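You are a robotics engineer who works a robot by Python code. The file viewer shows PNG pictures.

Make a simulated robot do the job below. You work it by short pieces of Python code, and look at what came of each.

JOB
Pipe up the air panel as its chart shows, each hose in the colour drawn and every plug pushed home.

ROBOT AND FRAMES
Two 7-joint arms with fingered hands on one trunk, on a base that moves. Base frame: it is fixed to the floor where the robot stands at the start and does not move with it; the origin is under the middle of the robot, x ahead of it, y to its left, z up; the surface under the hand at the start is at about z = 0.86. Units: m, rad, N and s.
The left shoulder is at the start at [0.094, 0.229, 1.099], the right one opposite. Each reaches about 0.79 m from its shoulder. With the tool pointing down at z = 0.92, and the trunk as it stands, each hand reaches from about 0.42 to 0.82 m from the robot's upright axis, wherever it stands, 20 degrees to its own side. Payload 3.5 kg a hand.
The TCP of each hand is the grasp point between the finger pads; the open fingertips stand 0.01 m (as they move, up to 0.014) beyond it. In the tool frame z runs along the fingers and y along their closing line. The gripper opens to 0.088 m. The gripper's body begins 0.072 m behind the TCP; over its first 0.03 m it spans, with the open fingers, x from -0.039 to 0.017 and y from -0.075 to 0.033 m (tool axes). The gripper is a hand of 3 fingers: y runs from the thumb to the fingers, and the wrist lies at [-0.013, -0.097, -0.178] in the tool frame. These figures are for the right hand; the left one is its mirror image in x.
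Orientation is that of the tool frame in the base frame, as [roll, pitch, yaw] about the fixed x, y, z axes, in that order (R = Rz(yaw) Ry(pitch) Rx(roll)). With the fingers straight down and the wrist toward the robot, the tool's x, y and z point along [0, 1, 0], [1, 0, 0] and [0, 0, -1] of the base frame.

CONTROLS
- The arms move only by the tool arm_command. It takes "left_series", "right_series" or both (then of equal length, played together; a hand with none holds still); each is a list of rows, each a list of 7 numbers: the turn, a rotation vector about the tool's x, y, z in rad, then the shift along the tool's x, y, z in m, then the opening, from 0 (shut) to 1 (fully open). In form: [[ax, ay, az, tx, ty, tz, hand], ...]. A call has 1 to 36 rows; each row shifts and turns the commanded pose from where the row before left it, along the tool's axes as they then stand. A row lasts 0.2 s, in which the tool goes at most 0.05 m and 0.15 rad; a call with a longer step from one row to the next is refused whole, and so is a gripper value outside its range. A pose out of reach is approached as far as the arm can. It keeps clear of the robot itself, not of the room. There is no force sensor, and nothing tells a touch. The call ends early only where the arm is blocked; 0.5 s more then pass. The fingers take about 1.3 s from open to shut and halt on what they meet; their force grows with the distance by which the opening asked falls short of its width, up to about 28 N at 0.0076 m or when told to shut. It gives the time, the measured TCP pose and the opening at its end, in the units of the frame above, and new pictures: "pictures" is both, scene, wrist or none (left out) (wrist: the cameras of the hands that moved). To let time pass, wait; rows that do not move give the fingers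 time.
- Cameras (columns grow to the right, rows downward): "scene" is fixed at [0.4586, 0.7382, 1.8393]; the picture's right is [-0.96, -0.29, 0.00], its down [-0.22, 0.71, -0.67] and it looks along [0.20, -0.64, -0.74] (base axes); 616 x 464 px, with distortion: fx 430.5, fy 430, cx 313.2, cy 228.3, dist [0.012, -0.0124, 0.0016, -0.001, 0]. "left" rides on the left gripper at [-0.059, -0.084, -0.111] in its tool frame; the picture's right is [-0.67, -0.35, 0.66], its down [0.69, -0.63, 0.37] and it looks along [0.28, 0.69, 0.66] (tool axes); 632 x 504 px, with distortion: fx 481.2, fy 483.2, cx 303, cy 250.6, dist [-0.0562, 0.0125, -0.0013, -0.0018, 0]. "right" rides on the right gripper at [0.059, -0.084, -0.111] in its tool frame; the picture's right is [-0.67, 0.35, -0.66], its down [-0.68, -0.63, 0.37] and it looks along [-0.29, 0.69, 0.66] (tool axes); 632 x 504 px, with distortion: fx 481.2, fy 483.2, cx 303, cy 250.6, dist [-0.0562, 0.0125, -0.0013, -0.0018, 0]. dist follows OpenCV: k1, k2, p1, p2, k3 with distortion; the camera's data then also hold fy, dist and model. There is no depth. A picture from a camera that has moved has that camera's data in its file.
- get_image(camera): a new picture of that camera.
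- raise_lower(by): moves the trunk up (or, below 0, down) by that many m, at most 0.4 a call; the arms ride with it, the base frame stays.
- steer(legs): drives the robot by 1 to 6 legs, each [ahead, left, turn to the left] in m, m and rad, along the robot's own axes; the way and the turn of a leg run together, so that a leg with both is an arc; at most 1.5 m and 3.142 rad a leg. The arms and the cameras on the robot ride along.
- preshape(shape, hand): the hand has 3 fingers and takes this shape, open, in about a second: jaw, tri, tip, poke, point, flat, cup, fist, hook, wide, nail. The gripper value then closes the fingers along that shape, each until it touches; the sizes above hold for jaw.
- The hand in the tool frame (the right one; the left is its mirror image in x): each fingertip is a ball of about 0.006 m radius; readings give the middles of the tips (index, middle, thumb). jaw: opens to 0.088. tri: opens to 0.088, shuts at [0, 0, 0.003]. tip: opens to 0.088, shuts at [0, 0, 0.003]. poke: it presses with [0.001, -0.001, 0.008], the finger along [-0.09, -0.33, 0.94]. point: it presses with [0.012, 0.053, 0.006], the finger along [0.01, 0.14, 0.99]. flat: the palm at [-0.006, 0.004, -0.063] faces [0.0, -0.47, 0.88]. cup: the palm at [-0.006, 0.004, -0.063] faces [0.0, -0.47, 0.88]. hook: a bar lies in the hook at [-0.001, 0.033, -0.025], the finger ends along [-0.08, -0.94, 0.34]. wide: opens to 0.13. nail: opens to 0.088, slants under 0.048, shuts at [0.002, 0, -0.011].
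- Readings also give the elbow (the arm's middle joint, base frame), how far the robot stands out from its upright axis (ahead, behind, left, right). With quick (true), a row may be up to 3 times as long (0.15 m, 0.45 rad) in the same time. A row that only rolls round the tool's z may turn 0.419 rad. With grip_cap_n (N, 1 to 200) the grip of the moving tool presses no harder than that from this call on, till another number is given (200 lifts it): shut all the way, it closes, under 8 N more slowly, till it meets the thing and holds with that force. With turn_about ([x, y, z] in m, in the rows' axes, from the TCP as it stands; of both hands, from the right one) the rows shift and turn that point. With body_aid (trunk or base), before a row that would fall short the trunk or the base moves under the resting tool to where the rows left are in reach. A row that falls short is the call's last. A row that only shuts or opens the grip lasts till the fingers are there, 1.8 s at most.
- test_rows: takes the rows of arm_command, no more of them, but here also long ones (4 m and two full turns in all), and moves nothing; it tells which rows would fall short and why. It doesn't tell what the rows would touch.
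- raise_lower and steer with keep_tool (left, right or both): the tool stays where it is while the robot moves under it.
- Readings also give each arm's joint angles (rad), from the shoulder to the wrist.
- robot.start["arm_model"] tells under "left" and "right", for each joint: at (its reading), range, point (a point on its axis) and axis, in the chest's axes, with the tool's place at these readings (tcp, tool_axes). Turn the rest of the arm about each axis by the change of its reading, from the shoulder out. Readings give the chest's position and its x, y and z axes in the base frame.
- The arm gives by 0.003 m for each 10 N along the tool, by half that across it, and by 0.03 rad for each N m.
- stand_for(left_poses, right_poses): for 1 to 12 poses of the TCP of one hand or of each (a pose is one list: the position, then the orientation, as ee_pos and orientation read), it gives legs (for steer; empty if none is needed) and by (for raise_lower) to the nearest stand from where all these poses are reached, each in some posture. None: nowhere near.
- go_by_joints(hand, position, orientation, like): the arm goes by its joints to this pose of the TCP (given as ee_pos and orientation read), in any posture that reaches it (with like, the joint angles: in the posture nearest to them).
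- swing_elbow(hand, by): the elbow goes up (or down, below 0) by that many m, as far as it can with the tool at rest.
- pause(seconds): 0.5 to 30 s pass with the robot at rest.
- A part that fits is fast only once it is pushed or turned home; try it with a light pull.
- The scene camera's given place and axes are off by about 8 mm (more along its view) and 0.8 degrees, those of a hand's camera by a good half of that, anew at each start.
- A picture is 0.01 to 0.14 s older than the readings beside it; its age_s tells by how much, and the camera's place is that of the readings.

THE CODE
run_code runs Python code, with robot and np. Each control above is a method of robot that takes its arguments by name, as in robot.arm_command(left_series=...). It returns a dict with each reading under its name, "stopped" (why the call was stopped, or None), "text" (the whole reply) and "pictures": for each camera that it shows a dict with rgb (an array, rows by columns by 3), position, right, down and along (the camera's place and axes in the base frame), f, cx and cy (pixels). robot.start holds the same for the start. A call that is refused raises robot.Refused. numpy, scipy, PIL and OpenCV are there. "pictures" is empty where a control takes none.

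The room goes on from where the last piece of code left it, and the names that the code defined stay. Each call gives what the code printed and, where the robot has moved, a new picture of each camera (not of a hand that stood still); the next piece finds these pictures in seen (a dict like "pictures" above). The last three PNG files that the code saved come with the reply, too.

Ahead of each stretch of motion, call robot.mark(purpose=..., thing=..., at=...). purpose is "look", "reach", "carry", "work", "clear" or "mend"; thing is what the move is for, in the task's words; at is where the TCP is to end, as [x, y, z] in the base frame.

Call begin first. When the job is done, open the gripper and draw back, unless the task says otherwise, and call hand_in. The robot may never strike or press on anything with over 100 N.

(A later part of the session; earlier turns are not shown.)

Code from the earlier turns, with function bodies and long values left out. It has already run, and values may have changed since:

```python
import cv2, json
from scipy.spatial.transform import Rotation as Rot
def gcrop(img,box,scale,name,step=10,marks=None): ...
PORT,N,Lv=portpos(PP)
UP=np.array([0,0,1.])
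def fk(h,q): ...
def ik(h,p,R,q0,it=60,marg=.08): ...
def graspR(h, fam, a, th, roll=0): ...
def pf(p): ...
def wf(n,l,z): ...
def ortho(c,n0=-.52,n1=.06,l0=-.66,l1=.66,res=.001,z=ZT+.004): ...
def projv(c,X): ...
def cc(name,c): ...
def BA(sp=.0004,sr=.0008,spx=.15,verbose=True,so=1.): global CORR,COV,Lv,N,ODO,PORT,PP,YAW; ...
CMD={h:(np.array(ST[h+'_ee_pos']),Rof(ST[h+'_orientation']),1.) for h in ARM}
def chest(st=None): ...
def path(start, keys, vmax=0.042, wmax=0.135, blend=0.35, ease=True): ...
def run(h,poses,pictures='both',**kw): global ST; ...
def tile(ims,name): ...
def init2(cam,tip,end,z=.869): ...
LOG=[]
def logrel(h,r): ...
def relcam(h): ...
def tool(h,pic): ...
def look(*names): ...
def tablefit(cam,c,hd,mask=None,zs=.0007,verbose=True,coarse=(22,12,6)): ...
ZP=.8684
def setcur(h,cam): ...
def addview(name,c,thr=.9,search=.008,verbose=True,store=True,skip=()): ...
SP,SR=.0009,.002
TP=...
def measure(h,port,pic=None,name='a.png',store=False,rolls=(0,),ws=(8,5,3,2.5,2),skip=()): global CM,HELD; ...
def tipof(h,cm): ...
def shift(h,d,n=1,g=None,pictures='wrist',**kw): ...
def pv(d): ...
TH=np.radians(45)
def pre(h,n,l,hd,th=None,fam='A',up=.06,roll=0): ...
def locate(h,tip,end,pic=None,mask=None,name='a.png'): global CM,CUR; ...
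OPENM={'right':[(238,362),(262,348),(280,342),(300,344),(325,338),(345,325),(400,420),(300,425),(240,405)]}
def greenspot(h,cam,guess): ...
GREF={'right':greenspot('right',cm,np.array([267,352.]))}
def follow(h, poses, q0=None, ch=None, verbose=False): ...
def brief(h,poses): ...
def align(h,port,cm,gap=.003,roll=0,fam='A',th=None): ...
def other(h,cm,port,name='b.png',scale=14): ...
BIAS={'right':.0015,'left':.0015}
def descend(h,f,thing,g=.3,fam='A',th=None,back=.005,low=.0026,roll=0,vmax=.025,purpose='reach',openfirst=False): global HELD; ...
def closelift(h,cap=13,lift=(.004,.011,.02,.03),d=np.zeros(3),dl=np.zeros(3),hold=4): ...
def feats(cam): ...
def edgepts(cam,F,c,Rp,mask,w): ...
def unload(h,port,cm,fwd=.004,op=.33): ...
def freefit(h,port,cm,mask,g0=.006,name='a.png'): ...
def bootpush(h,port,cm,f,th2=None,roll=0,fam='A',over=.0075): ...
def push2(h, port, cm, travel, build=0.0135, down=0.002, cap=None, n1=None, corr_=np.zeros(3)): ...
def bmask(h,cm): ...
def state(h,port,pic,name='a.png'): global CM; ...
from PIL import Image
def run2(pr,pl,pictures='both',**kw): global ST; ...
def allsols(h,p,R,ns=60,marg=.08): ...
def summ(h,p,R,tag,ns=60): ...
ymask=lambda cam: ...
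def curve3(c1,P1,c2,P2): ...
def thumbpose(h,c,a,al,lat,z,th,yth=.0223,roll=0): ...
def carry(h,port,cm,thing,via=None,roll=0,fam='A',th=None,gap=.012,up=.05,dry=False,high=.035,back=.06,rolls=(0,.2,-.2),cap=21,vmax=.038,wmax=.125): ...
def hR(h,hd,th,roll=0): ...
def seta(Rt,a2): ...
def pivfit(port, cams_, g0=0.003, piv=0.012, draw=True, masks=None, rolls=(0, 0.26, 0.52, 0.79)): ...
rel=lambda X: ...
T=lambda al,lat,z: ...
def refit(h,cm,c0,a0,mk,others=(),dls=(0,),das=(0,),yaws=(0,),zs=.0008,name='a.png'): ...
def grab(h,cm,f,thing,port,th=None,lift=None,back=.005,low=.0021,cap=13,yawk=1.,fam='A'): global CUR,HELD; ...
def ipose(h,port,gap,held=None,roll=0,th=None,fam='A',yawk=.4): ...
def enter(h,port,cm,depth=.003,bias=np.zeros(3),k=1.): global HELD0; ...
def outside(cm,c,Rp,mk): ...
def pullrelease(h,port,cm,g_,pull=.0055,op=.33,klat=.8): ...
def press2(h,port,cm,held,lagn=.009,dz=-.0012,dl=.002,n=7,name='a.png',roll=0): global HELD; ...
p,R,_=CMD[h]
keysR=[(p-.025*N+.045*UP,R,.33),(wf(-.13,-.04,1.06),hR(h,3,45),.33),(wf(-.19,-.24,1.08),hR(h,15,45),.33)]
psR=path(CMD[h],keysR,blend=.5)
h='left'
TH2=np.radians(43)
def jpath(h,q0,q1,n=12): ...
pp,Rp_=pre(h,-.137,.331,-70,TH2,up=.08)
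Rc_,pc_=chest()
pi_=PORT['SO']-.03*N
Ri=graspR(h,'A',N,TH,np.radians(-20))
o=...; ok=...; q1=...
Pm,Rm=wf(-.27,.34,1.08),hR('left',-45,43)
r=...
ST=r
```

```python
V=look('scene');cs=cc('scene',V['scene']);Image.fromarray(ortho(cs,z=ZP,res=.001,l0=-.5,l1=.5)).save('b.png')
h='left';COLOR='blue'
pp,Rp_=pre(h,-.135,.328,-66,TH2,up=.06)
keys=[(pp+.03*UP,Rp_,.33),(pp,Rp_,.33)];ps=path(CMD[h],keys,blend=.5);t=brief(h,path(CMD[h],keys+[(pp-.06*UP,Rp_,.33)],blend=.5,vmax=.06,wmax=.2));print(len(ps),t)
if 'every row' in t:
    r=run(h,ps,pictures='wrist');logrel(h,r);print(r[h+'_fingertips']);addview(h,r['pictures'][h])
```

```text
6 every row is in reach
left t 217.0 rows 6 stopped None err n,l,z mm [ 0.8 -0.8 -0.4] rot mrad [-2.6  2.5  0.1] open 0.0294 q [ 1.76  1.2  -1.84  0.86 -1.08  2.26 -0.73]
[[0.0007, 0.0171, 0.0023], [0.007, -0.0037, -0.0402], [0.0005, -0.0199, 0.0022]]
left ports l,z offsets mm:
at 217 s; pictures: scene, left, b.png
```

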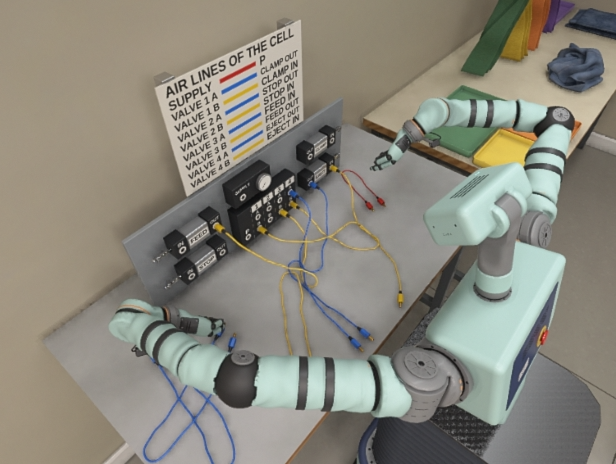

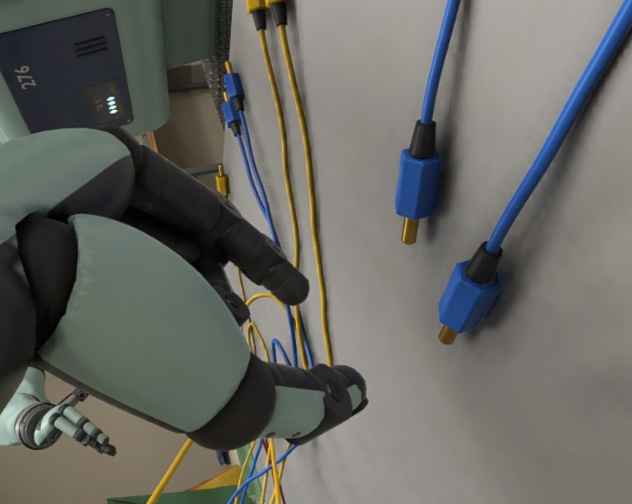

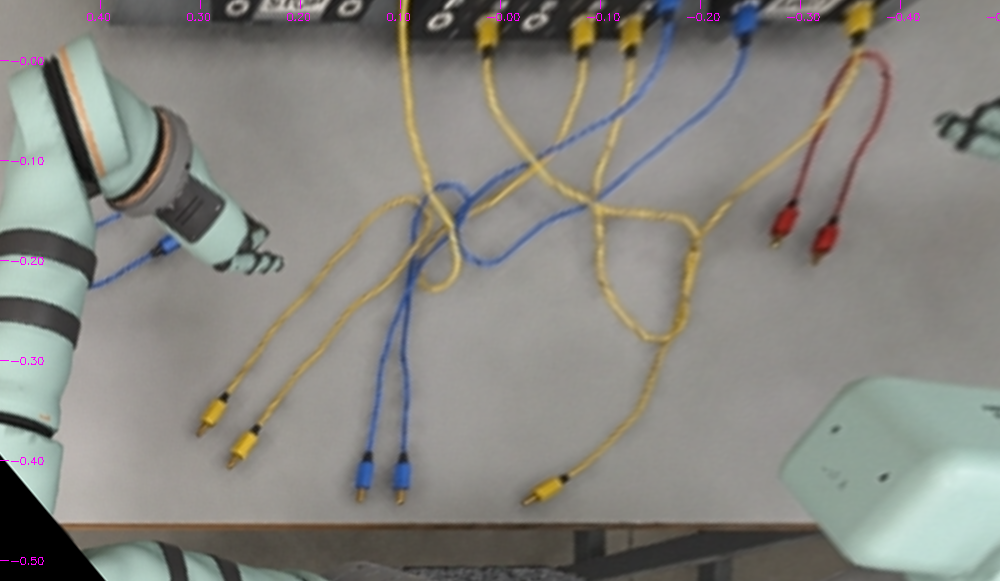

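```python
picL=r['pictures']['left'];picR=look('right')['right'];ims=[]
for hh,pic in (('right',picR),('left',picL)):
    c_=cc(hh,pic);p,R=tool(hh,pic);ft=np.array(ST[hh+'_fingertips']);box=(230,250,360,430) if hh=='right' else (255,255,385,455)
    im=gcrop((255*(pic['rgb']/255.)**.7).astype(np.uint8),box,5,None)
    for t in ft[[0,2]]:
        X=p+R@t;u=projv(c_,X);rad=.006/((X-c_['position'])@c_['along'])*481;print(hh,u,rad)
        cv2.circle(im,tuple(((u-box[:2]+.5)*5).astype(int)),int(rad*5),(0,255,0),1)
    ims.append(im);print(len([l for l in LOG if l[0]==hh]),relcam(hh)[0],R.T@(c_['position']-p))
tile(ims,'b.png')
cm,f=locate(h,(447,338),(491,249),picL)
q=init2(cm,(409,238),(427,124),ZP);f3b=tablefit(cm,q[:2],q[2],zs=.003,coarse=(10,6))
```

```text
right [311.1985 284.5995] 16.666181809777644
right [265.6649 377.8017] 19.987623807195
103 [ 0.059  -0.0846 -0.1106] [ 0.0596 -0.0934 -0.1153]
left [291.3176 290.3797] 18.47348910891562
left [337.5735 383.1797] 22.097521998387634
2 [-0.0587 -0.0845 -0.1113] [-0.0548 -0.0838 -0.1041]
left no ports
plug n,l,z [-0.1336  0.3268  0.8688] heading -71.0 pitch 0.0 edges 195 rms 0.23
plug n,l,z [-0.1801  0.3282  0.8688] heading -59.3 pitch 0.3 edges 208 rms 0.18
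at 217 s; pictures: b.png, a.png
```

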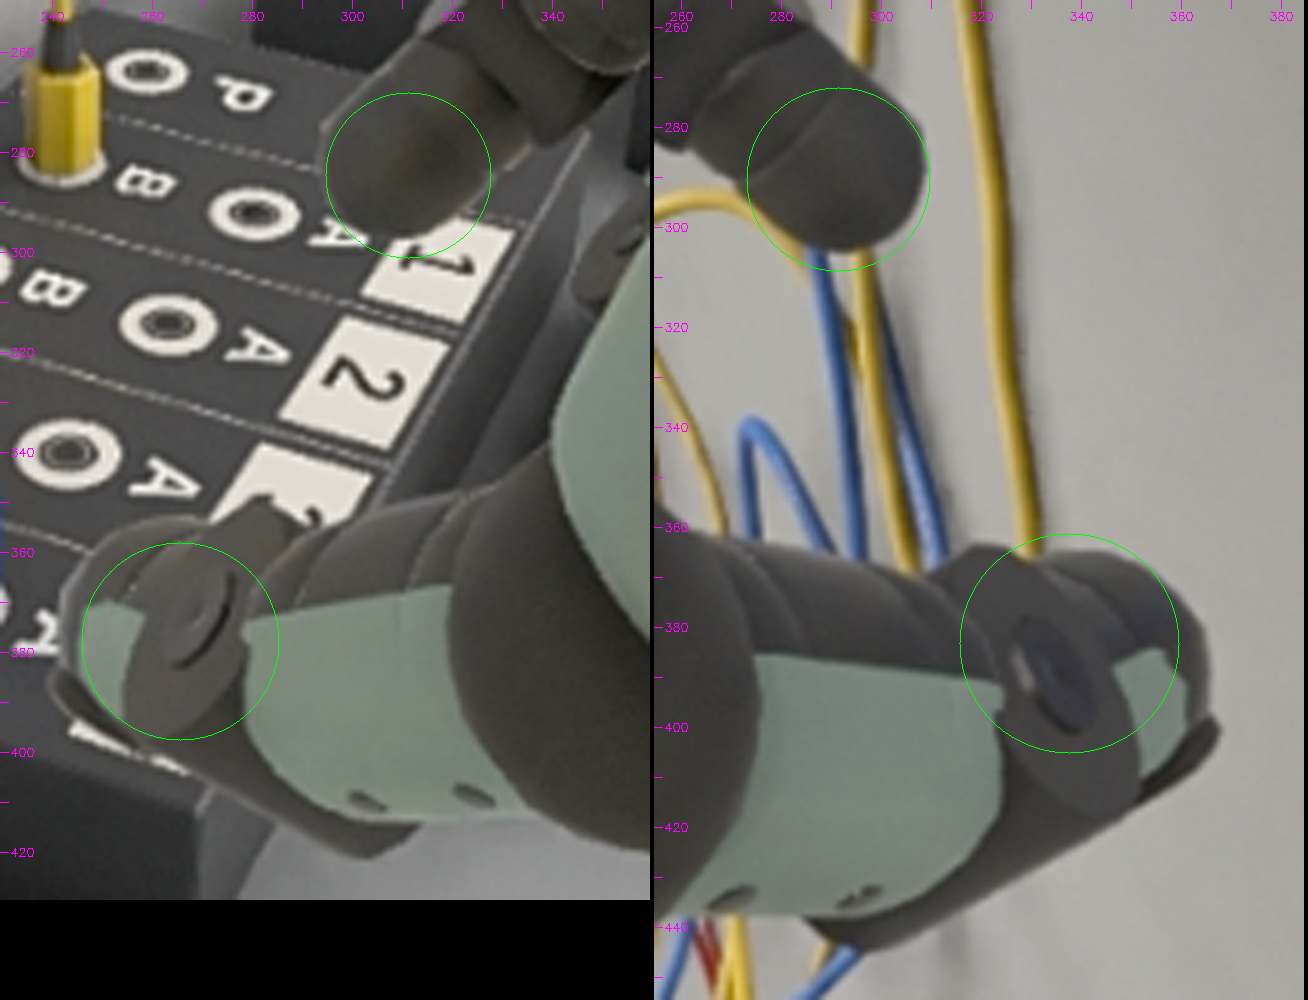

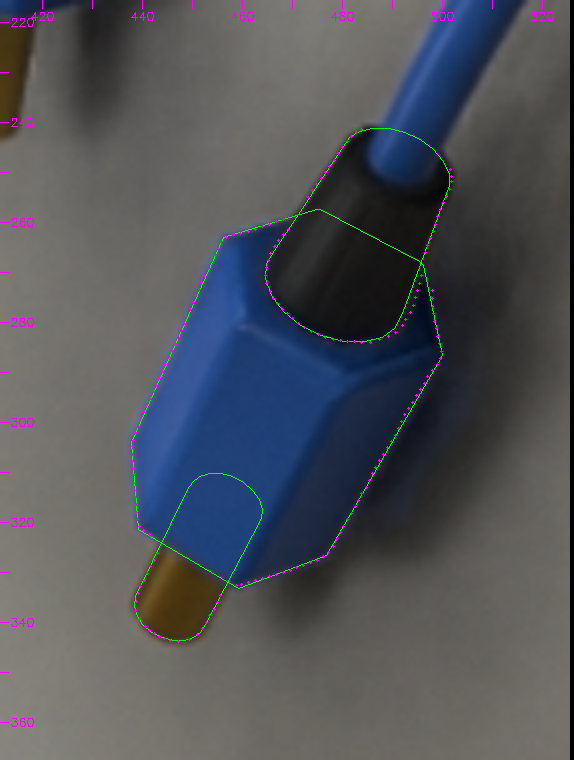

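```python
mapL=lambda P:np.c_[355-(np.array(P,float)[:,0]-251)*1.11,396+(np.array(P,float)[:,1]-377)*1.11]
OPENM['left']=[tuple(x) for x in mapL(OPENM['right'])];TP['left']=mapL(TP['right']);GREF['left']=mapL([GREF['right']])[0]
cm,fb=descend(h,f,'blue hose plug',g=.31,th=TH2)
```

```text
left t 218.3 rows 4 stopped None err n,l,z mm [ 1.1 -0.8  1.2] rot mrad [ 3.8  4.5 -3.4] open 0.0261 q [ 1.64  1.07 -1.85  0.7  -1.14  2.33 -0.93]
[[-0.0004, 0.0196, 0.0041], [0.0067, -0.0028, -0.0397], [-0.0005, -0.0209, 0.0034]] [0.8446, 0.2946, 0.8698]
edges [116] rms [0.3]
plug vs tips: ahead 3.6 left 0.3 up 2.0 yaw 1.2 plug z 0.868886839248592
at 218 s; pictures: scene, left, b.png
```

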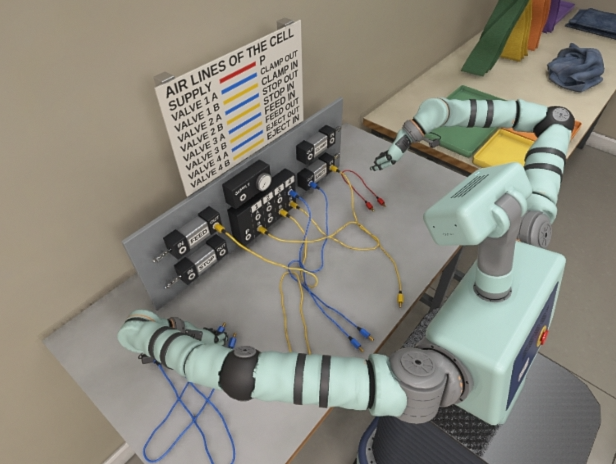

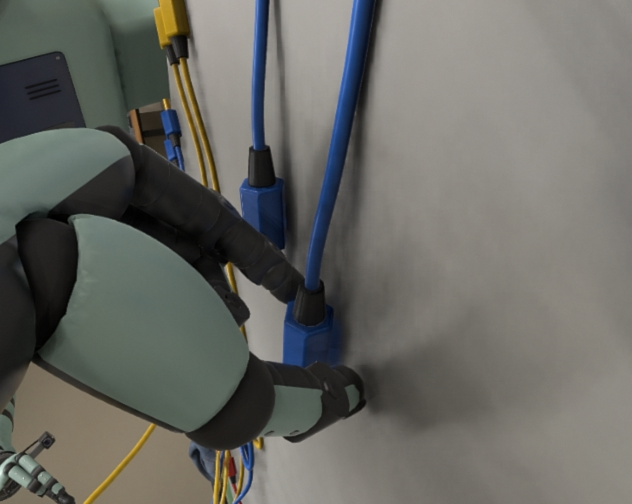

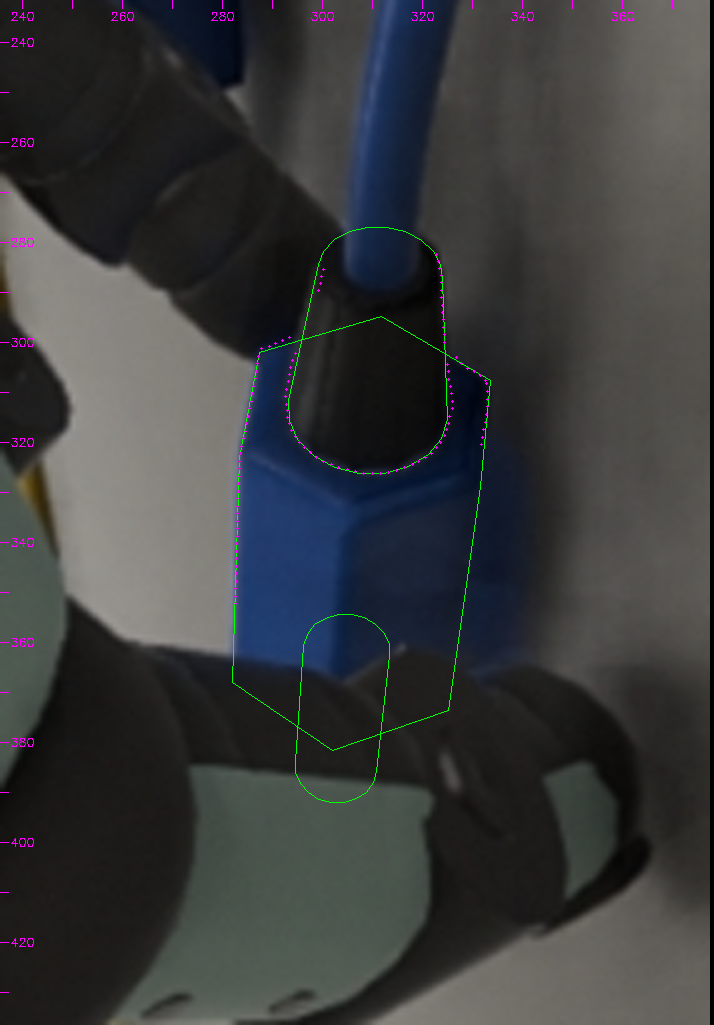

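```python
ah=fb[1][:,0].copy();ah[2]=0
robot.mark(purpose='carry',thing='blue hose plug to STOP OUT',at=list(PORT['SO']-.04*N))
r=closelift(h,cap=13,d=-.001*ah+.0003*UP,dl=.01*ah)
print(greenspot(h,r['pictures'][h],GREF[h]),GREF[h])
cm,_=measure(h,None,r['pictures'][h],rolls=(0,.26,.52,.79))
im=gcrop(cm['rgb'],(220,280,380,460),5,None);g_=greenspot(h,cm,GREF[h]);P_=TP[h]+(g_-GREF[h] if g_ is not None else 0)
cv2.polylines(im,[((P_-[220,280]+.5)*5).astype(np.int32)],True,(0,255,0),1);tile([im],'b.png')
```

```text
left t 220.9 rows 9 stopped None err n,l,z mm [-0.5  1.  -0.7] rot mrad [-2.8 -1.5  2.4] open 0.0053 q [ 1.7   1.1  -1.85  0.75 -1.16  2.35 -0.9 ]
[[-0.0012, 0.0113, 0.0046], [0.0068, -0.0021, -0.0489], [0.0004, -0.0112, 0.0035]]
[339.0931 367.081 ] [336.9552 367.4538]
left no ports
in tool c [ 4.8 -1.9  6.2] a [0.74  0.028 0.672] tilt 42.2 | vs tips: ahead 5.2 up 1.8 lat -2.0 score 57 edges 98 pin edges 0 pin px out/miss/in (4, 0, 0)
at 221 s; pictures: scene, left, a.png, b.png
```

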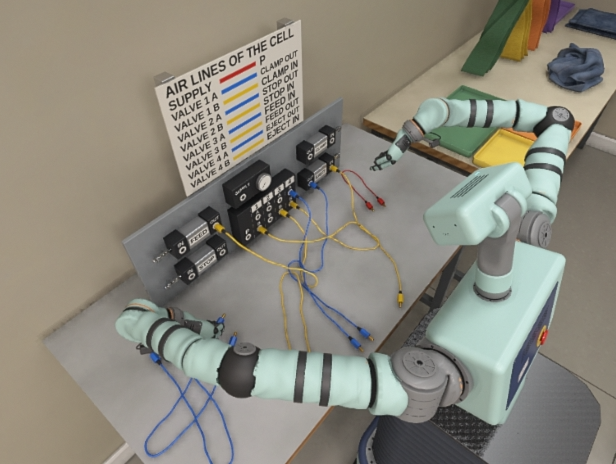

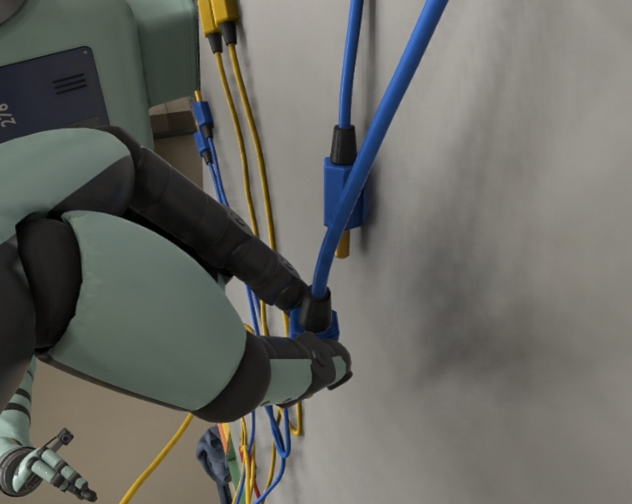

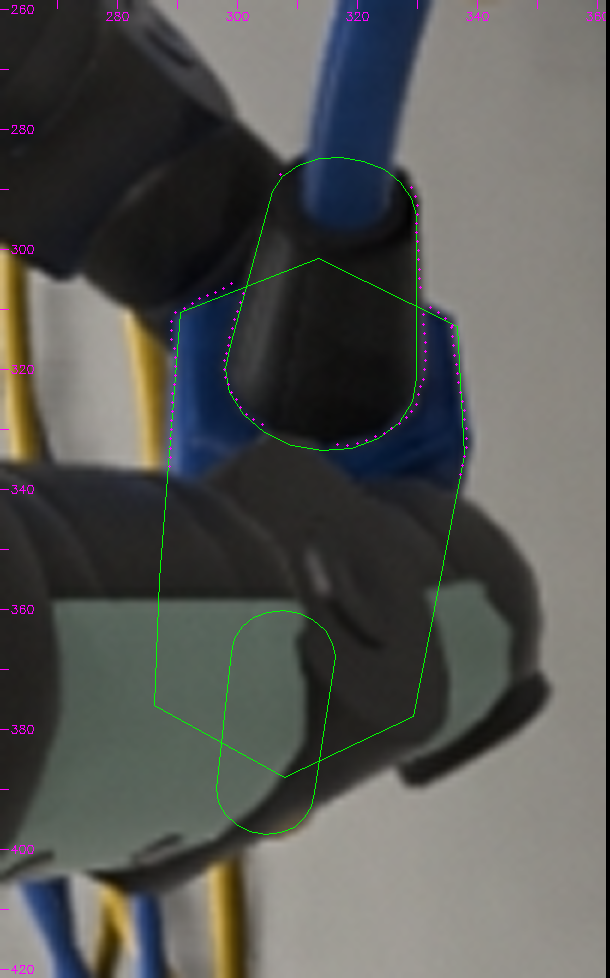

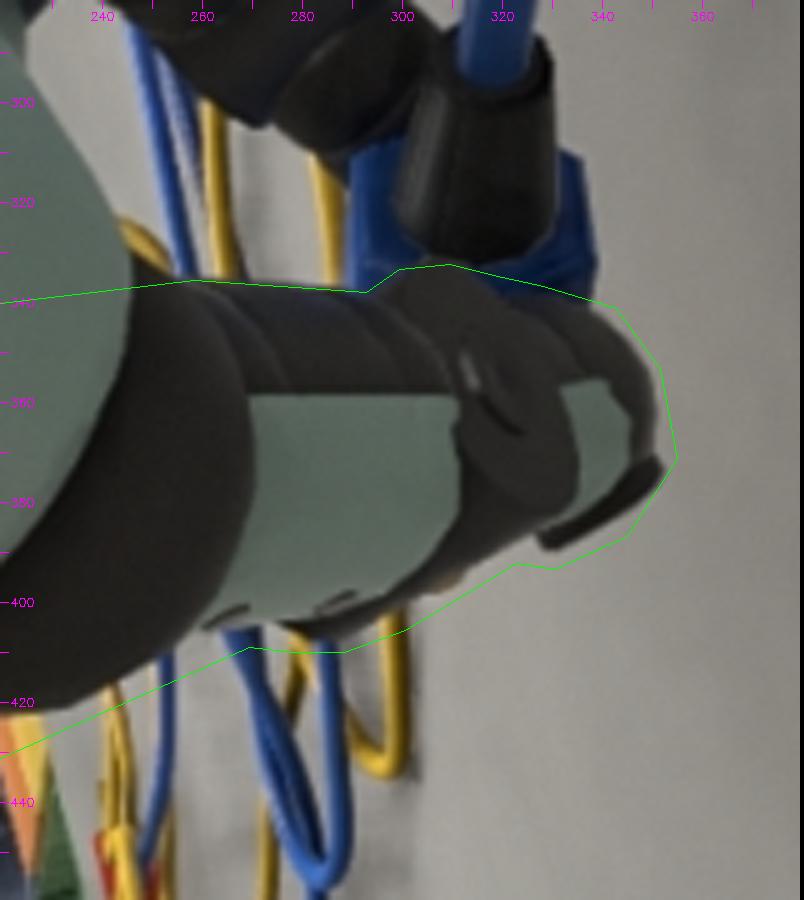

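```python
TP['left']=np.array([(200,330),(258,334),(291,336.5),(299,331),(309,330),(328,336),(342,340),(351,353),(354,372),(345,384),(330,391),(326,389.5),(312,395.5),(300,402),(285,408),(265,409),(200,430)],float);GREF['left']=np.array([339.1,367.1])
r=shift(h,.004*UP+.01*ah,n=2,grip_cap_n=21)
cm,_=measure(h,None,r['pictures'][h],rolls=(0,.26,.52,.79))
```

```text
left t 222.2 rows 2 stopped None err n,l,z mm [ 0.2  0.9 -1.1] rot mrad [-2.8 -1.5  2.4] open 0.0057 q [ 1.71  1.09 -1.83  0.77 -1.14  2.33 -0.85]
[ -0.6  10.3   4.2  -0.2 -11.3   3.1]
left no ports
in tool c [ 4.5 -2.6  5.4] a [ 0.745 -0.     0.667] tilt 41.8 | vs tips: ahead 4.8 up 1.9 lat -2.1 score 57 edges 98 pin edges 8 pin px out/miss/in (20, 0, 37)
at 222 s; pictures: scene, left, a.png
```

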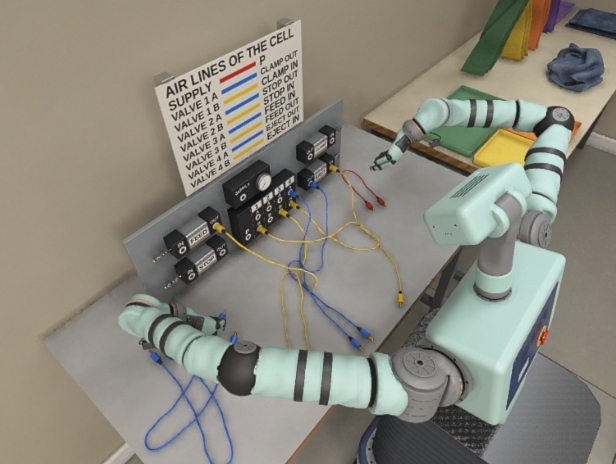

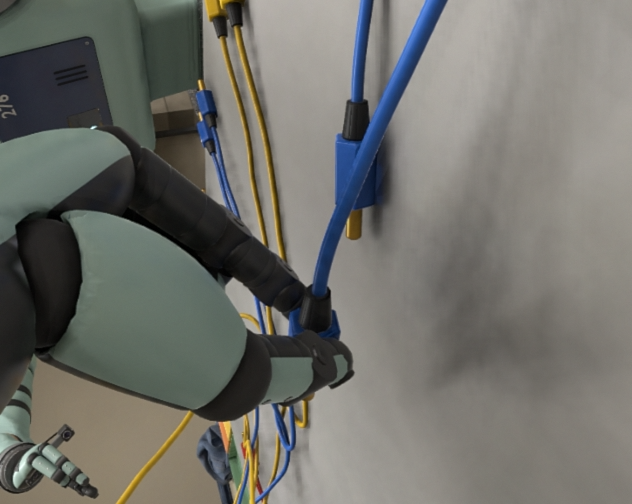

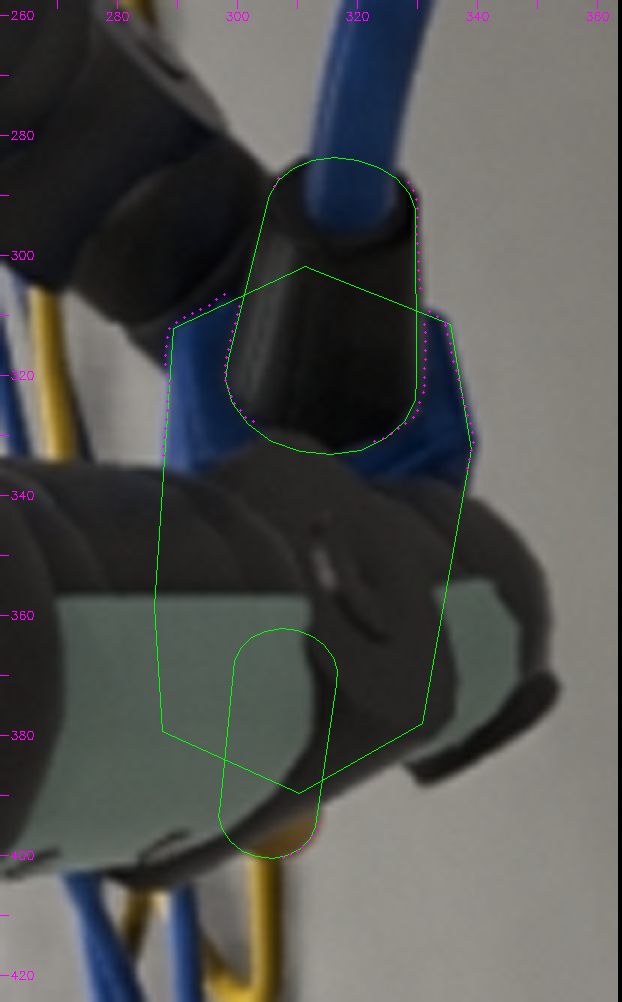

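```python
RO=np.radians(-30)
cm=carry(h,'SO',cm,'blue hose plug to STOP OUT',via=[(wf(-.125,.225,.93),hR(h,-42,44,RO/2),0)],roll=RO,back=.04,high=0.0,vmax=.03,wmax=.11)
if cm is not None: other(h,cm,'SO')
```

```text
15 every row is in reach
left t 227.2 rows 15 stopped None err n,l,z mm [ 0.1 -1.   0.2] rot mrad [5.8 1.1 0.5] open 0.0053 q [ 1.59  1.31 -1.54  1.58  0.21  0.47  0.51]
[[0.0002, 0.0097, 0.004], [0.0068, -0.0021, -0.0489], [-0.0026, -0.0102, 0.0032]]
left ['P', '1A', '2A', '2B', '3A', 'SO', 'CO', 'CI'] pose corr [ 0.8 -0.9  0.1  1.3 -0.1  0.2] res px 0.13
in tool c [ 3.4 -3.4  5.4] a [ 0.714 -0.087  0.695] tilt 44.0 | vs tips: ahead 4.9 up 1.9 lat -3.1 score 80 edges 110 pin edges 23 pin px out/miss/in (1, 13, 167)
pin tip from port n,l,z mm [-12.36  -0.24  -2.9 ] axis yaw,pitch deg [ 3.3 -4.6]
px per mm n,l,z [array([-0.06,  0.67]), array([ 0.26, -0.29]), array([0.7 , 0.16])]
at 227 s; pictures: scene, left, a.png, b.png
```

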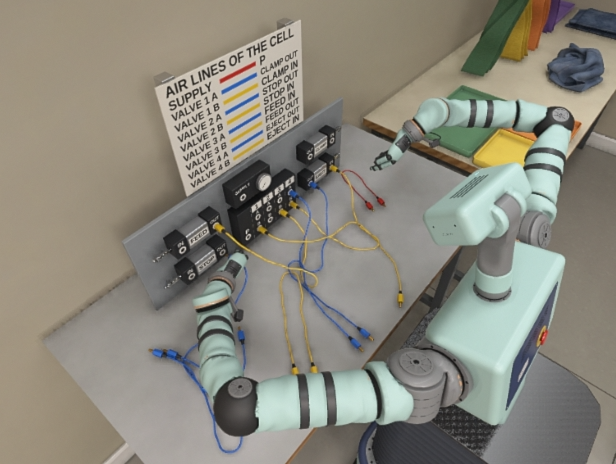

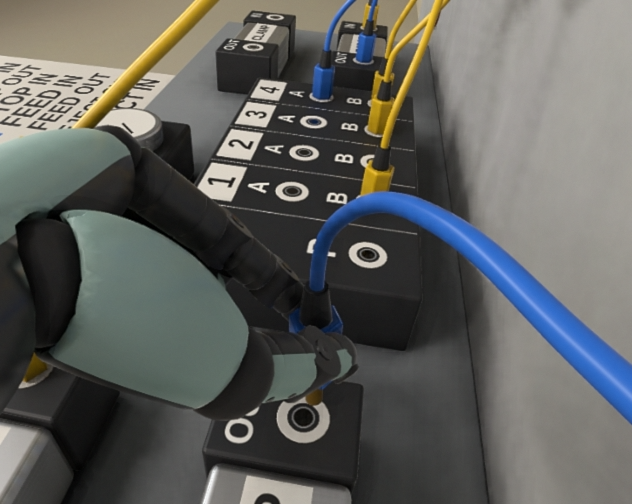

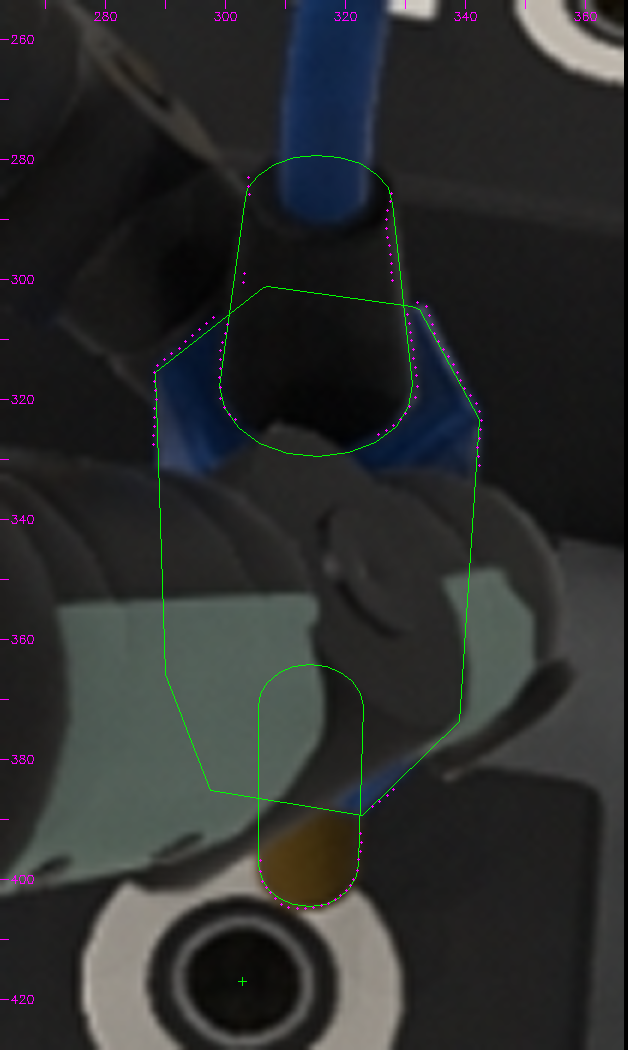

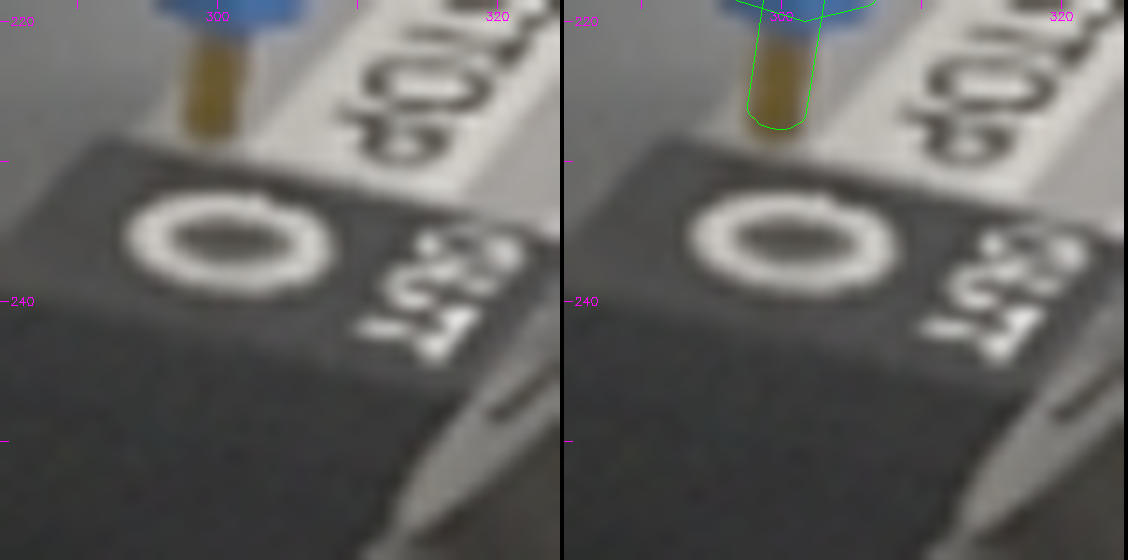

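```python
old={k:v.copy() for k,v in PORT.items()}
BA(SP,SR);print('port change',{k:pv(PORT[k]-old[k]) for k in ('SO','SI','FI','2B','CI','S')})
BIAS['left']=.003
cm,_=measure(h,'SO',None,name=None);other(h,cm,'SO');
```

```text
rms 0.4472259728166204 views 21
[[ 3.7403  2.5472  2.7988  5.7959 -3.812  -3.6373]
 [ 2.9195  4.1535  6.7444 -4.1687  8.037   3.9094]
 [-0.4511  3.7863 -9.1307 -4.7737 -1.3343  4.6494]]
sd [[0.9151 0.7319 0.8454 1.388  1.2116 1.1382]
 [0.8138 0.5107 0.6019 1.2067 0.64   0.7096]]
[ 0.8413 -0.0651 -0.394   0.9679  0.9219  0.045   1.072   0.0851  1.045   0.9399  0.1831  0.2872 -0.1832 -0.2872 -0.     -0.0001]
sd [0.4937 0.5033 1.1996 0.8518 0.8628] odo [-0.4284 -0.2356 -0.7531]
port change {'SO': array([ 0.2, -0.7, -0.4]), 'SI': array([ 0.2, -0.7, -0.4]), 'FI': array([ 0.2, -0.7, -0.5]), '2B': array([ 0.2, -0.6, -0.3]), 'CI': array([ 0.2, -0.4, -0.5]), 'S': array([ 0.2, -0.7, -0.5])}
left ['P', '1A', '2A', '2B', '3A', 'SO', 'CO', 'CI'] pose corr [ 0.4 -0.3  0.3  1.  -0.2  0.5] res px 0.15
in tool c [ 3.1 -2.3  7.2] a [ 0.716 -0.081  0.694] tilt 43.9 | vs tips: ahead 5.7 up 0.4 lat -2.1 score 80 edges 110 pin edges 23 pin px out/miss/in (1, 4, 178)
pin tip from port n,l,z mm [-11.02  -1.17  -2.77] axis yaw,pitch deg [ 3.  -4.3]
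px per mm n,l,z [array([-0.06,  0.67]), array([ 0.26, -0.29]), array([0.7 , 0.16])]
at 227 s; pictures: b.png
```

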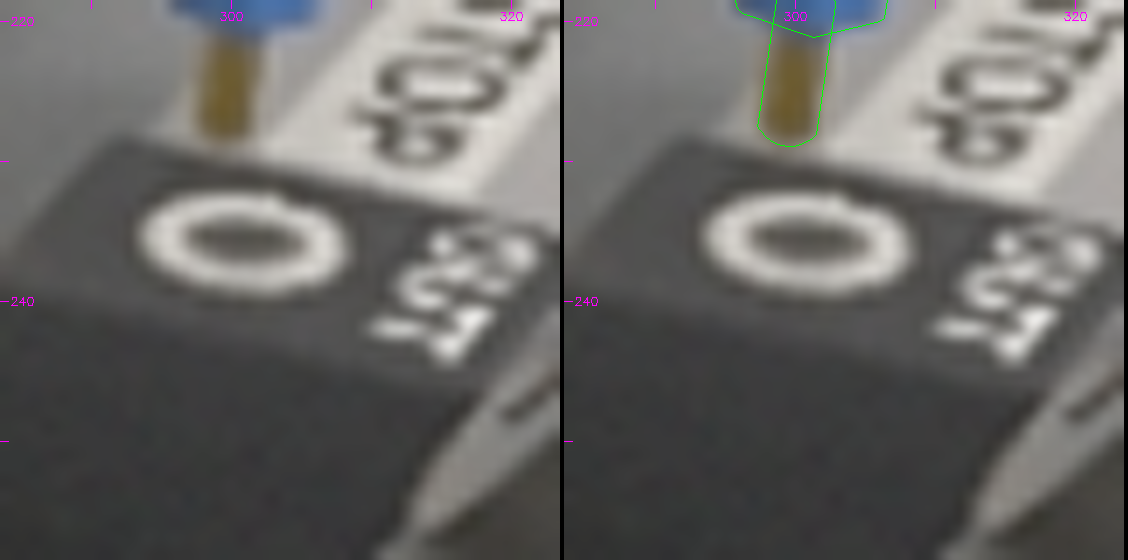

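```python
cm=align(h,'SO',cm,gap=.0035,roll=RO);other(h,cm,'SO');
```

```text
left t 228.3 rows 2 stopped None err n,l,z mm [-3.4  0.1 -0.5] rot mrad [ 0.1 -0.7  0.2] open 0.0054 q [ 1.55  1.29 -1.49  1.54  0.21  0.49  0.44]
left ['P', '1A', '2A', '3A', 'SO', 'CO', 'CI'] pose corr [-0.4 -1.   0.2  1.6 -0.3 -0.3] res px 0.07
in tool c [ 4.8 -1.7  7.9] a [ 0.737 -0.03   0.675] tilt 42.5 | vs tips: ahead 6.9 up 0.2 lat -1.0 score 69 edges 113 pin edges 18 pin px out/miss/in (0, 0, 84)
pin tip from port n,l,z mm [-2.66 -1.15  2.32] axis yaw,pitch deg [0.7 1.4]
px per mm n,l,z [array([-0.06,  0.67]), array([ 0.26, -0.29]), array([0.7 , 0.16])]
at 229 s; pictures: scene, left, a.png, b.png
```

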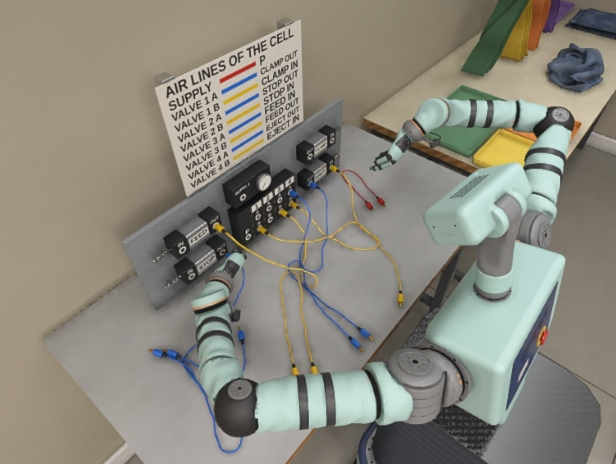

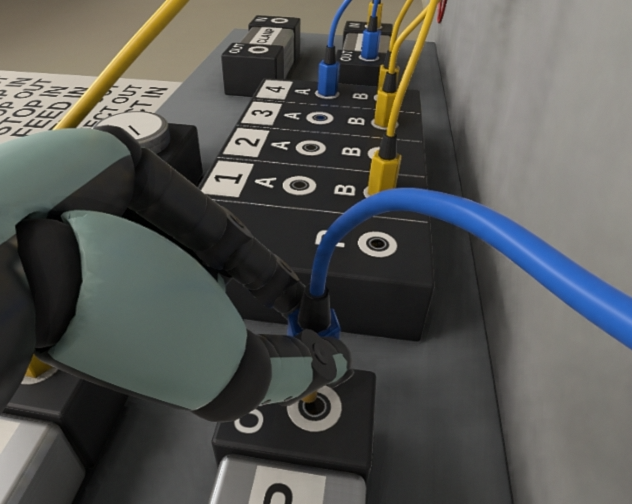

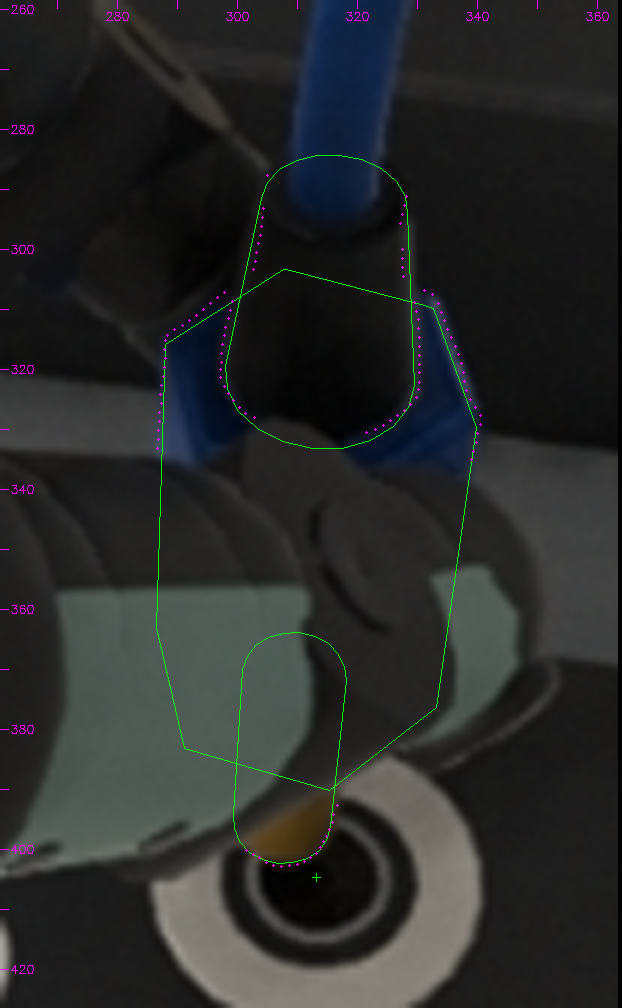

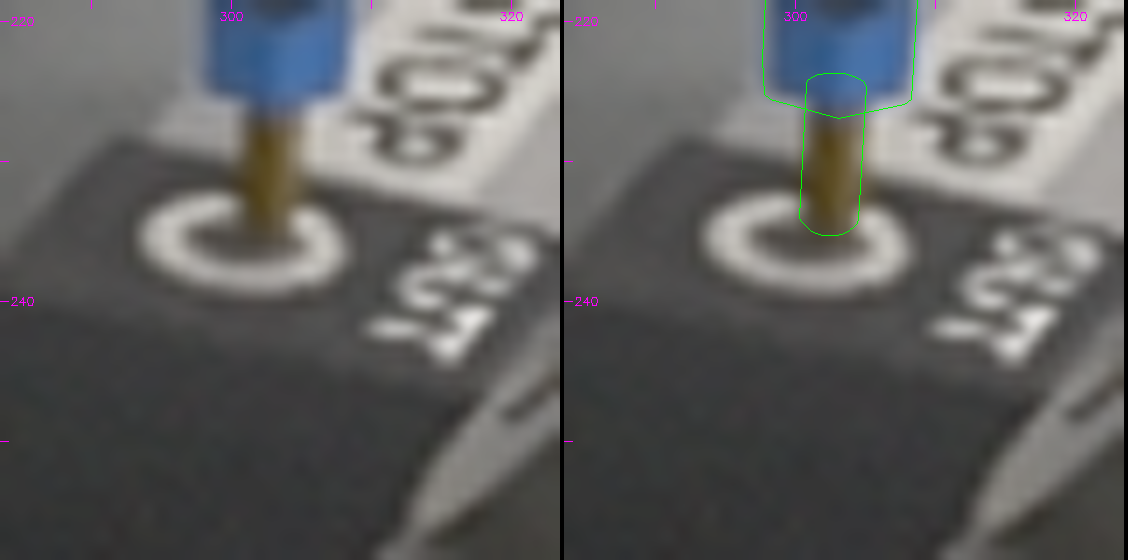

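```python
def centre(h,port,cm,gap=.002,bias=np.zeros(3)):
    setcur(h,cm);e=PORT[port]-gap*N-tipof(h,cm)+bias
    r=shift(h,e,n=1);cm,_=measure(h,port,r['pictures'][h]);return cm
cm=centre(h,'SO',cm,gap=.002);other(h,cm,'SO');
```

```text
left t 229.0 rows 1 stopped None err n,l,z mm [ 0.1 -0.2  0.3] rot mrad [-0.5 -0.7 -0.8] open 0.0054 q [ 1.54  1.28 -1.49  1.54  0.21  0.5   0.43]
[  0.2   9.7   4.   -1.  -11.1   2.8]
left ['P', '1A', '2A', '3A', 'SO', 'CO', 'CI'] pose corr [-0.7 -1.2 -0.7  0.2  1.3  0.3] res px 0.19
in tool c [ 4.9 -1.7  8.1] a [ 0.737 -0.024  0.676] tilt 42.5 | vs tips: ahead 7.1 up 0.1 lat -1.0 score 71 edges 113 pin edges 18 pin px out/miss/in (0, 0, 81)
pin tip from port n,l,z mm [-2.18 -0.65 -0.46] axis yaw,pitch deg [0.3 1.6]
px per mm n,l,z [array([-0.06,  0.67]), array([ 0.26, -0.29]), array([0.7 , 0.16])]
at 229 s; pictures: scene, left, a.png, b.png
```

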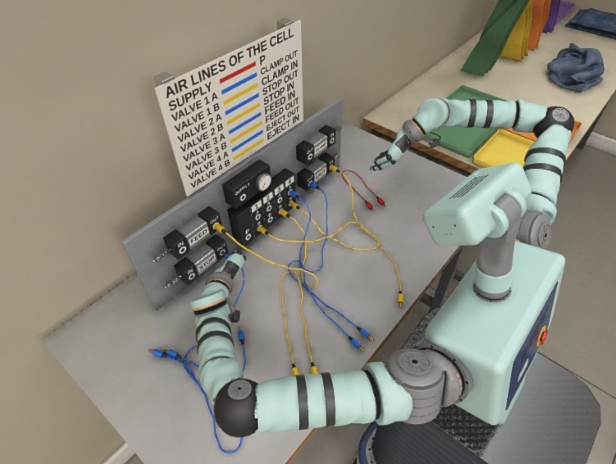

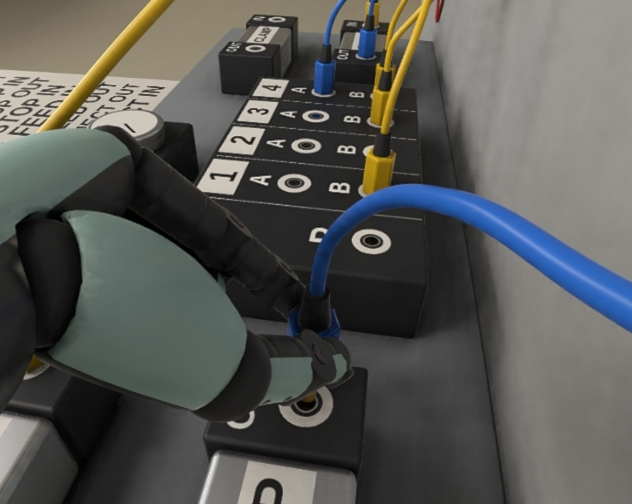

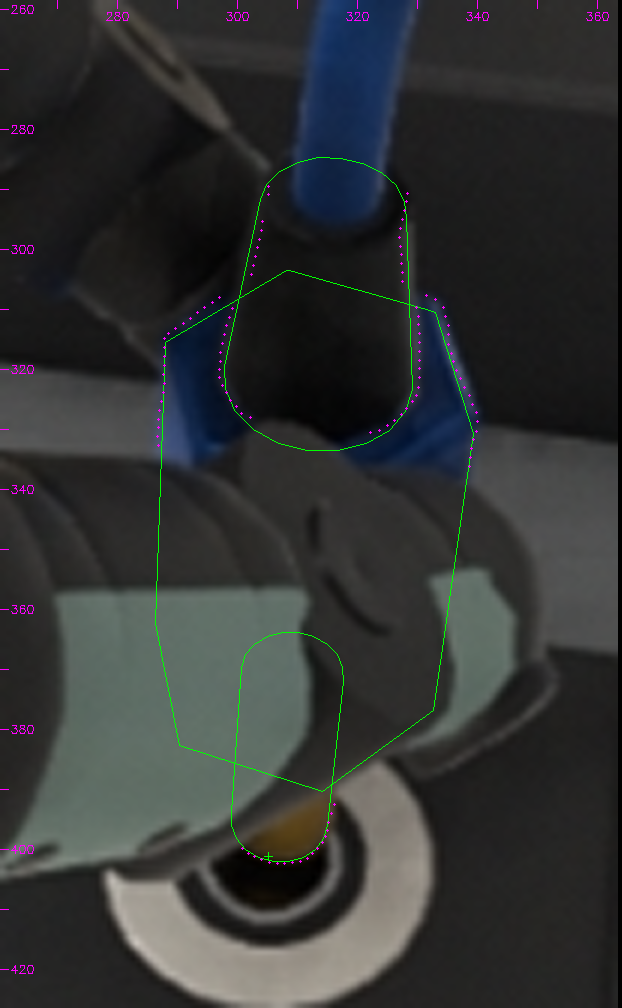

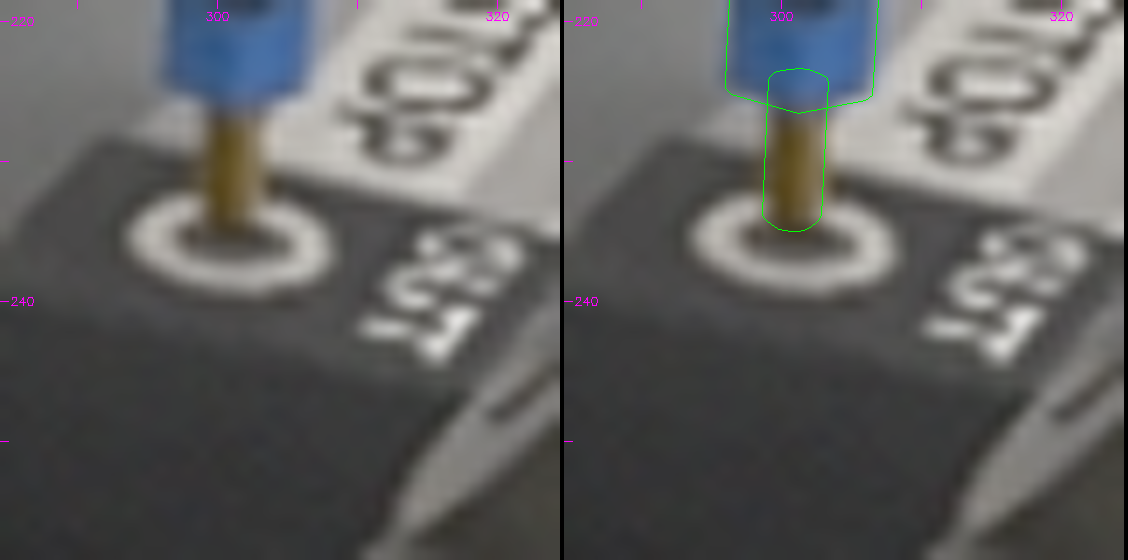

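```python
cm=enter(h,'SO',cm,depth=.0045);other(h,cm,'SO');
```

```text
left t 230.3 rows 3 stopped None err n,l,z mm [-1.8  1.9 -1.1] rot mrad [-1.1 -0.1 -1.5] open 0.0057 q [ 1.55  1.27 -1.5   1.5   0.2   0.52  0.44]
[ -1.9  10.1   4.2   0.4 -11.5   3.2]
left ['P', '1A', '2A', '3A', 'SO', 'CO', 'CI'] pose corr [-0.4 -0.1  0.1 -0.2 -0.5 -0.3] res px 0.04
in tool c [ 4.8 -0.9  8.6] a [0.716 0.016 0.698] tilt 44.3 | vs tips: ahead 7.4 up 0.3 lat -0.2 score 41 edges 105 pin edges 11 pin px out/miss/in (0, 9, 0)
pin tip from port n,l,z mm [ 4.08 -2.   -0.05] axis yaw,pitch deg [-2.6  1.2]
lag [ 0.6 -0.3 -0.1]
px per mm n,l,z [array([-0.06,  0.67]), array([ 0.26, -0.29]), array([0.7 , 0.16])]
at 230 s; pictures: scene, left, a.png, b.png
```

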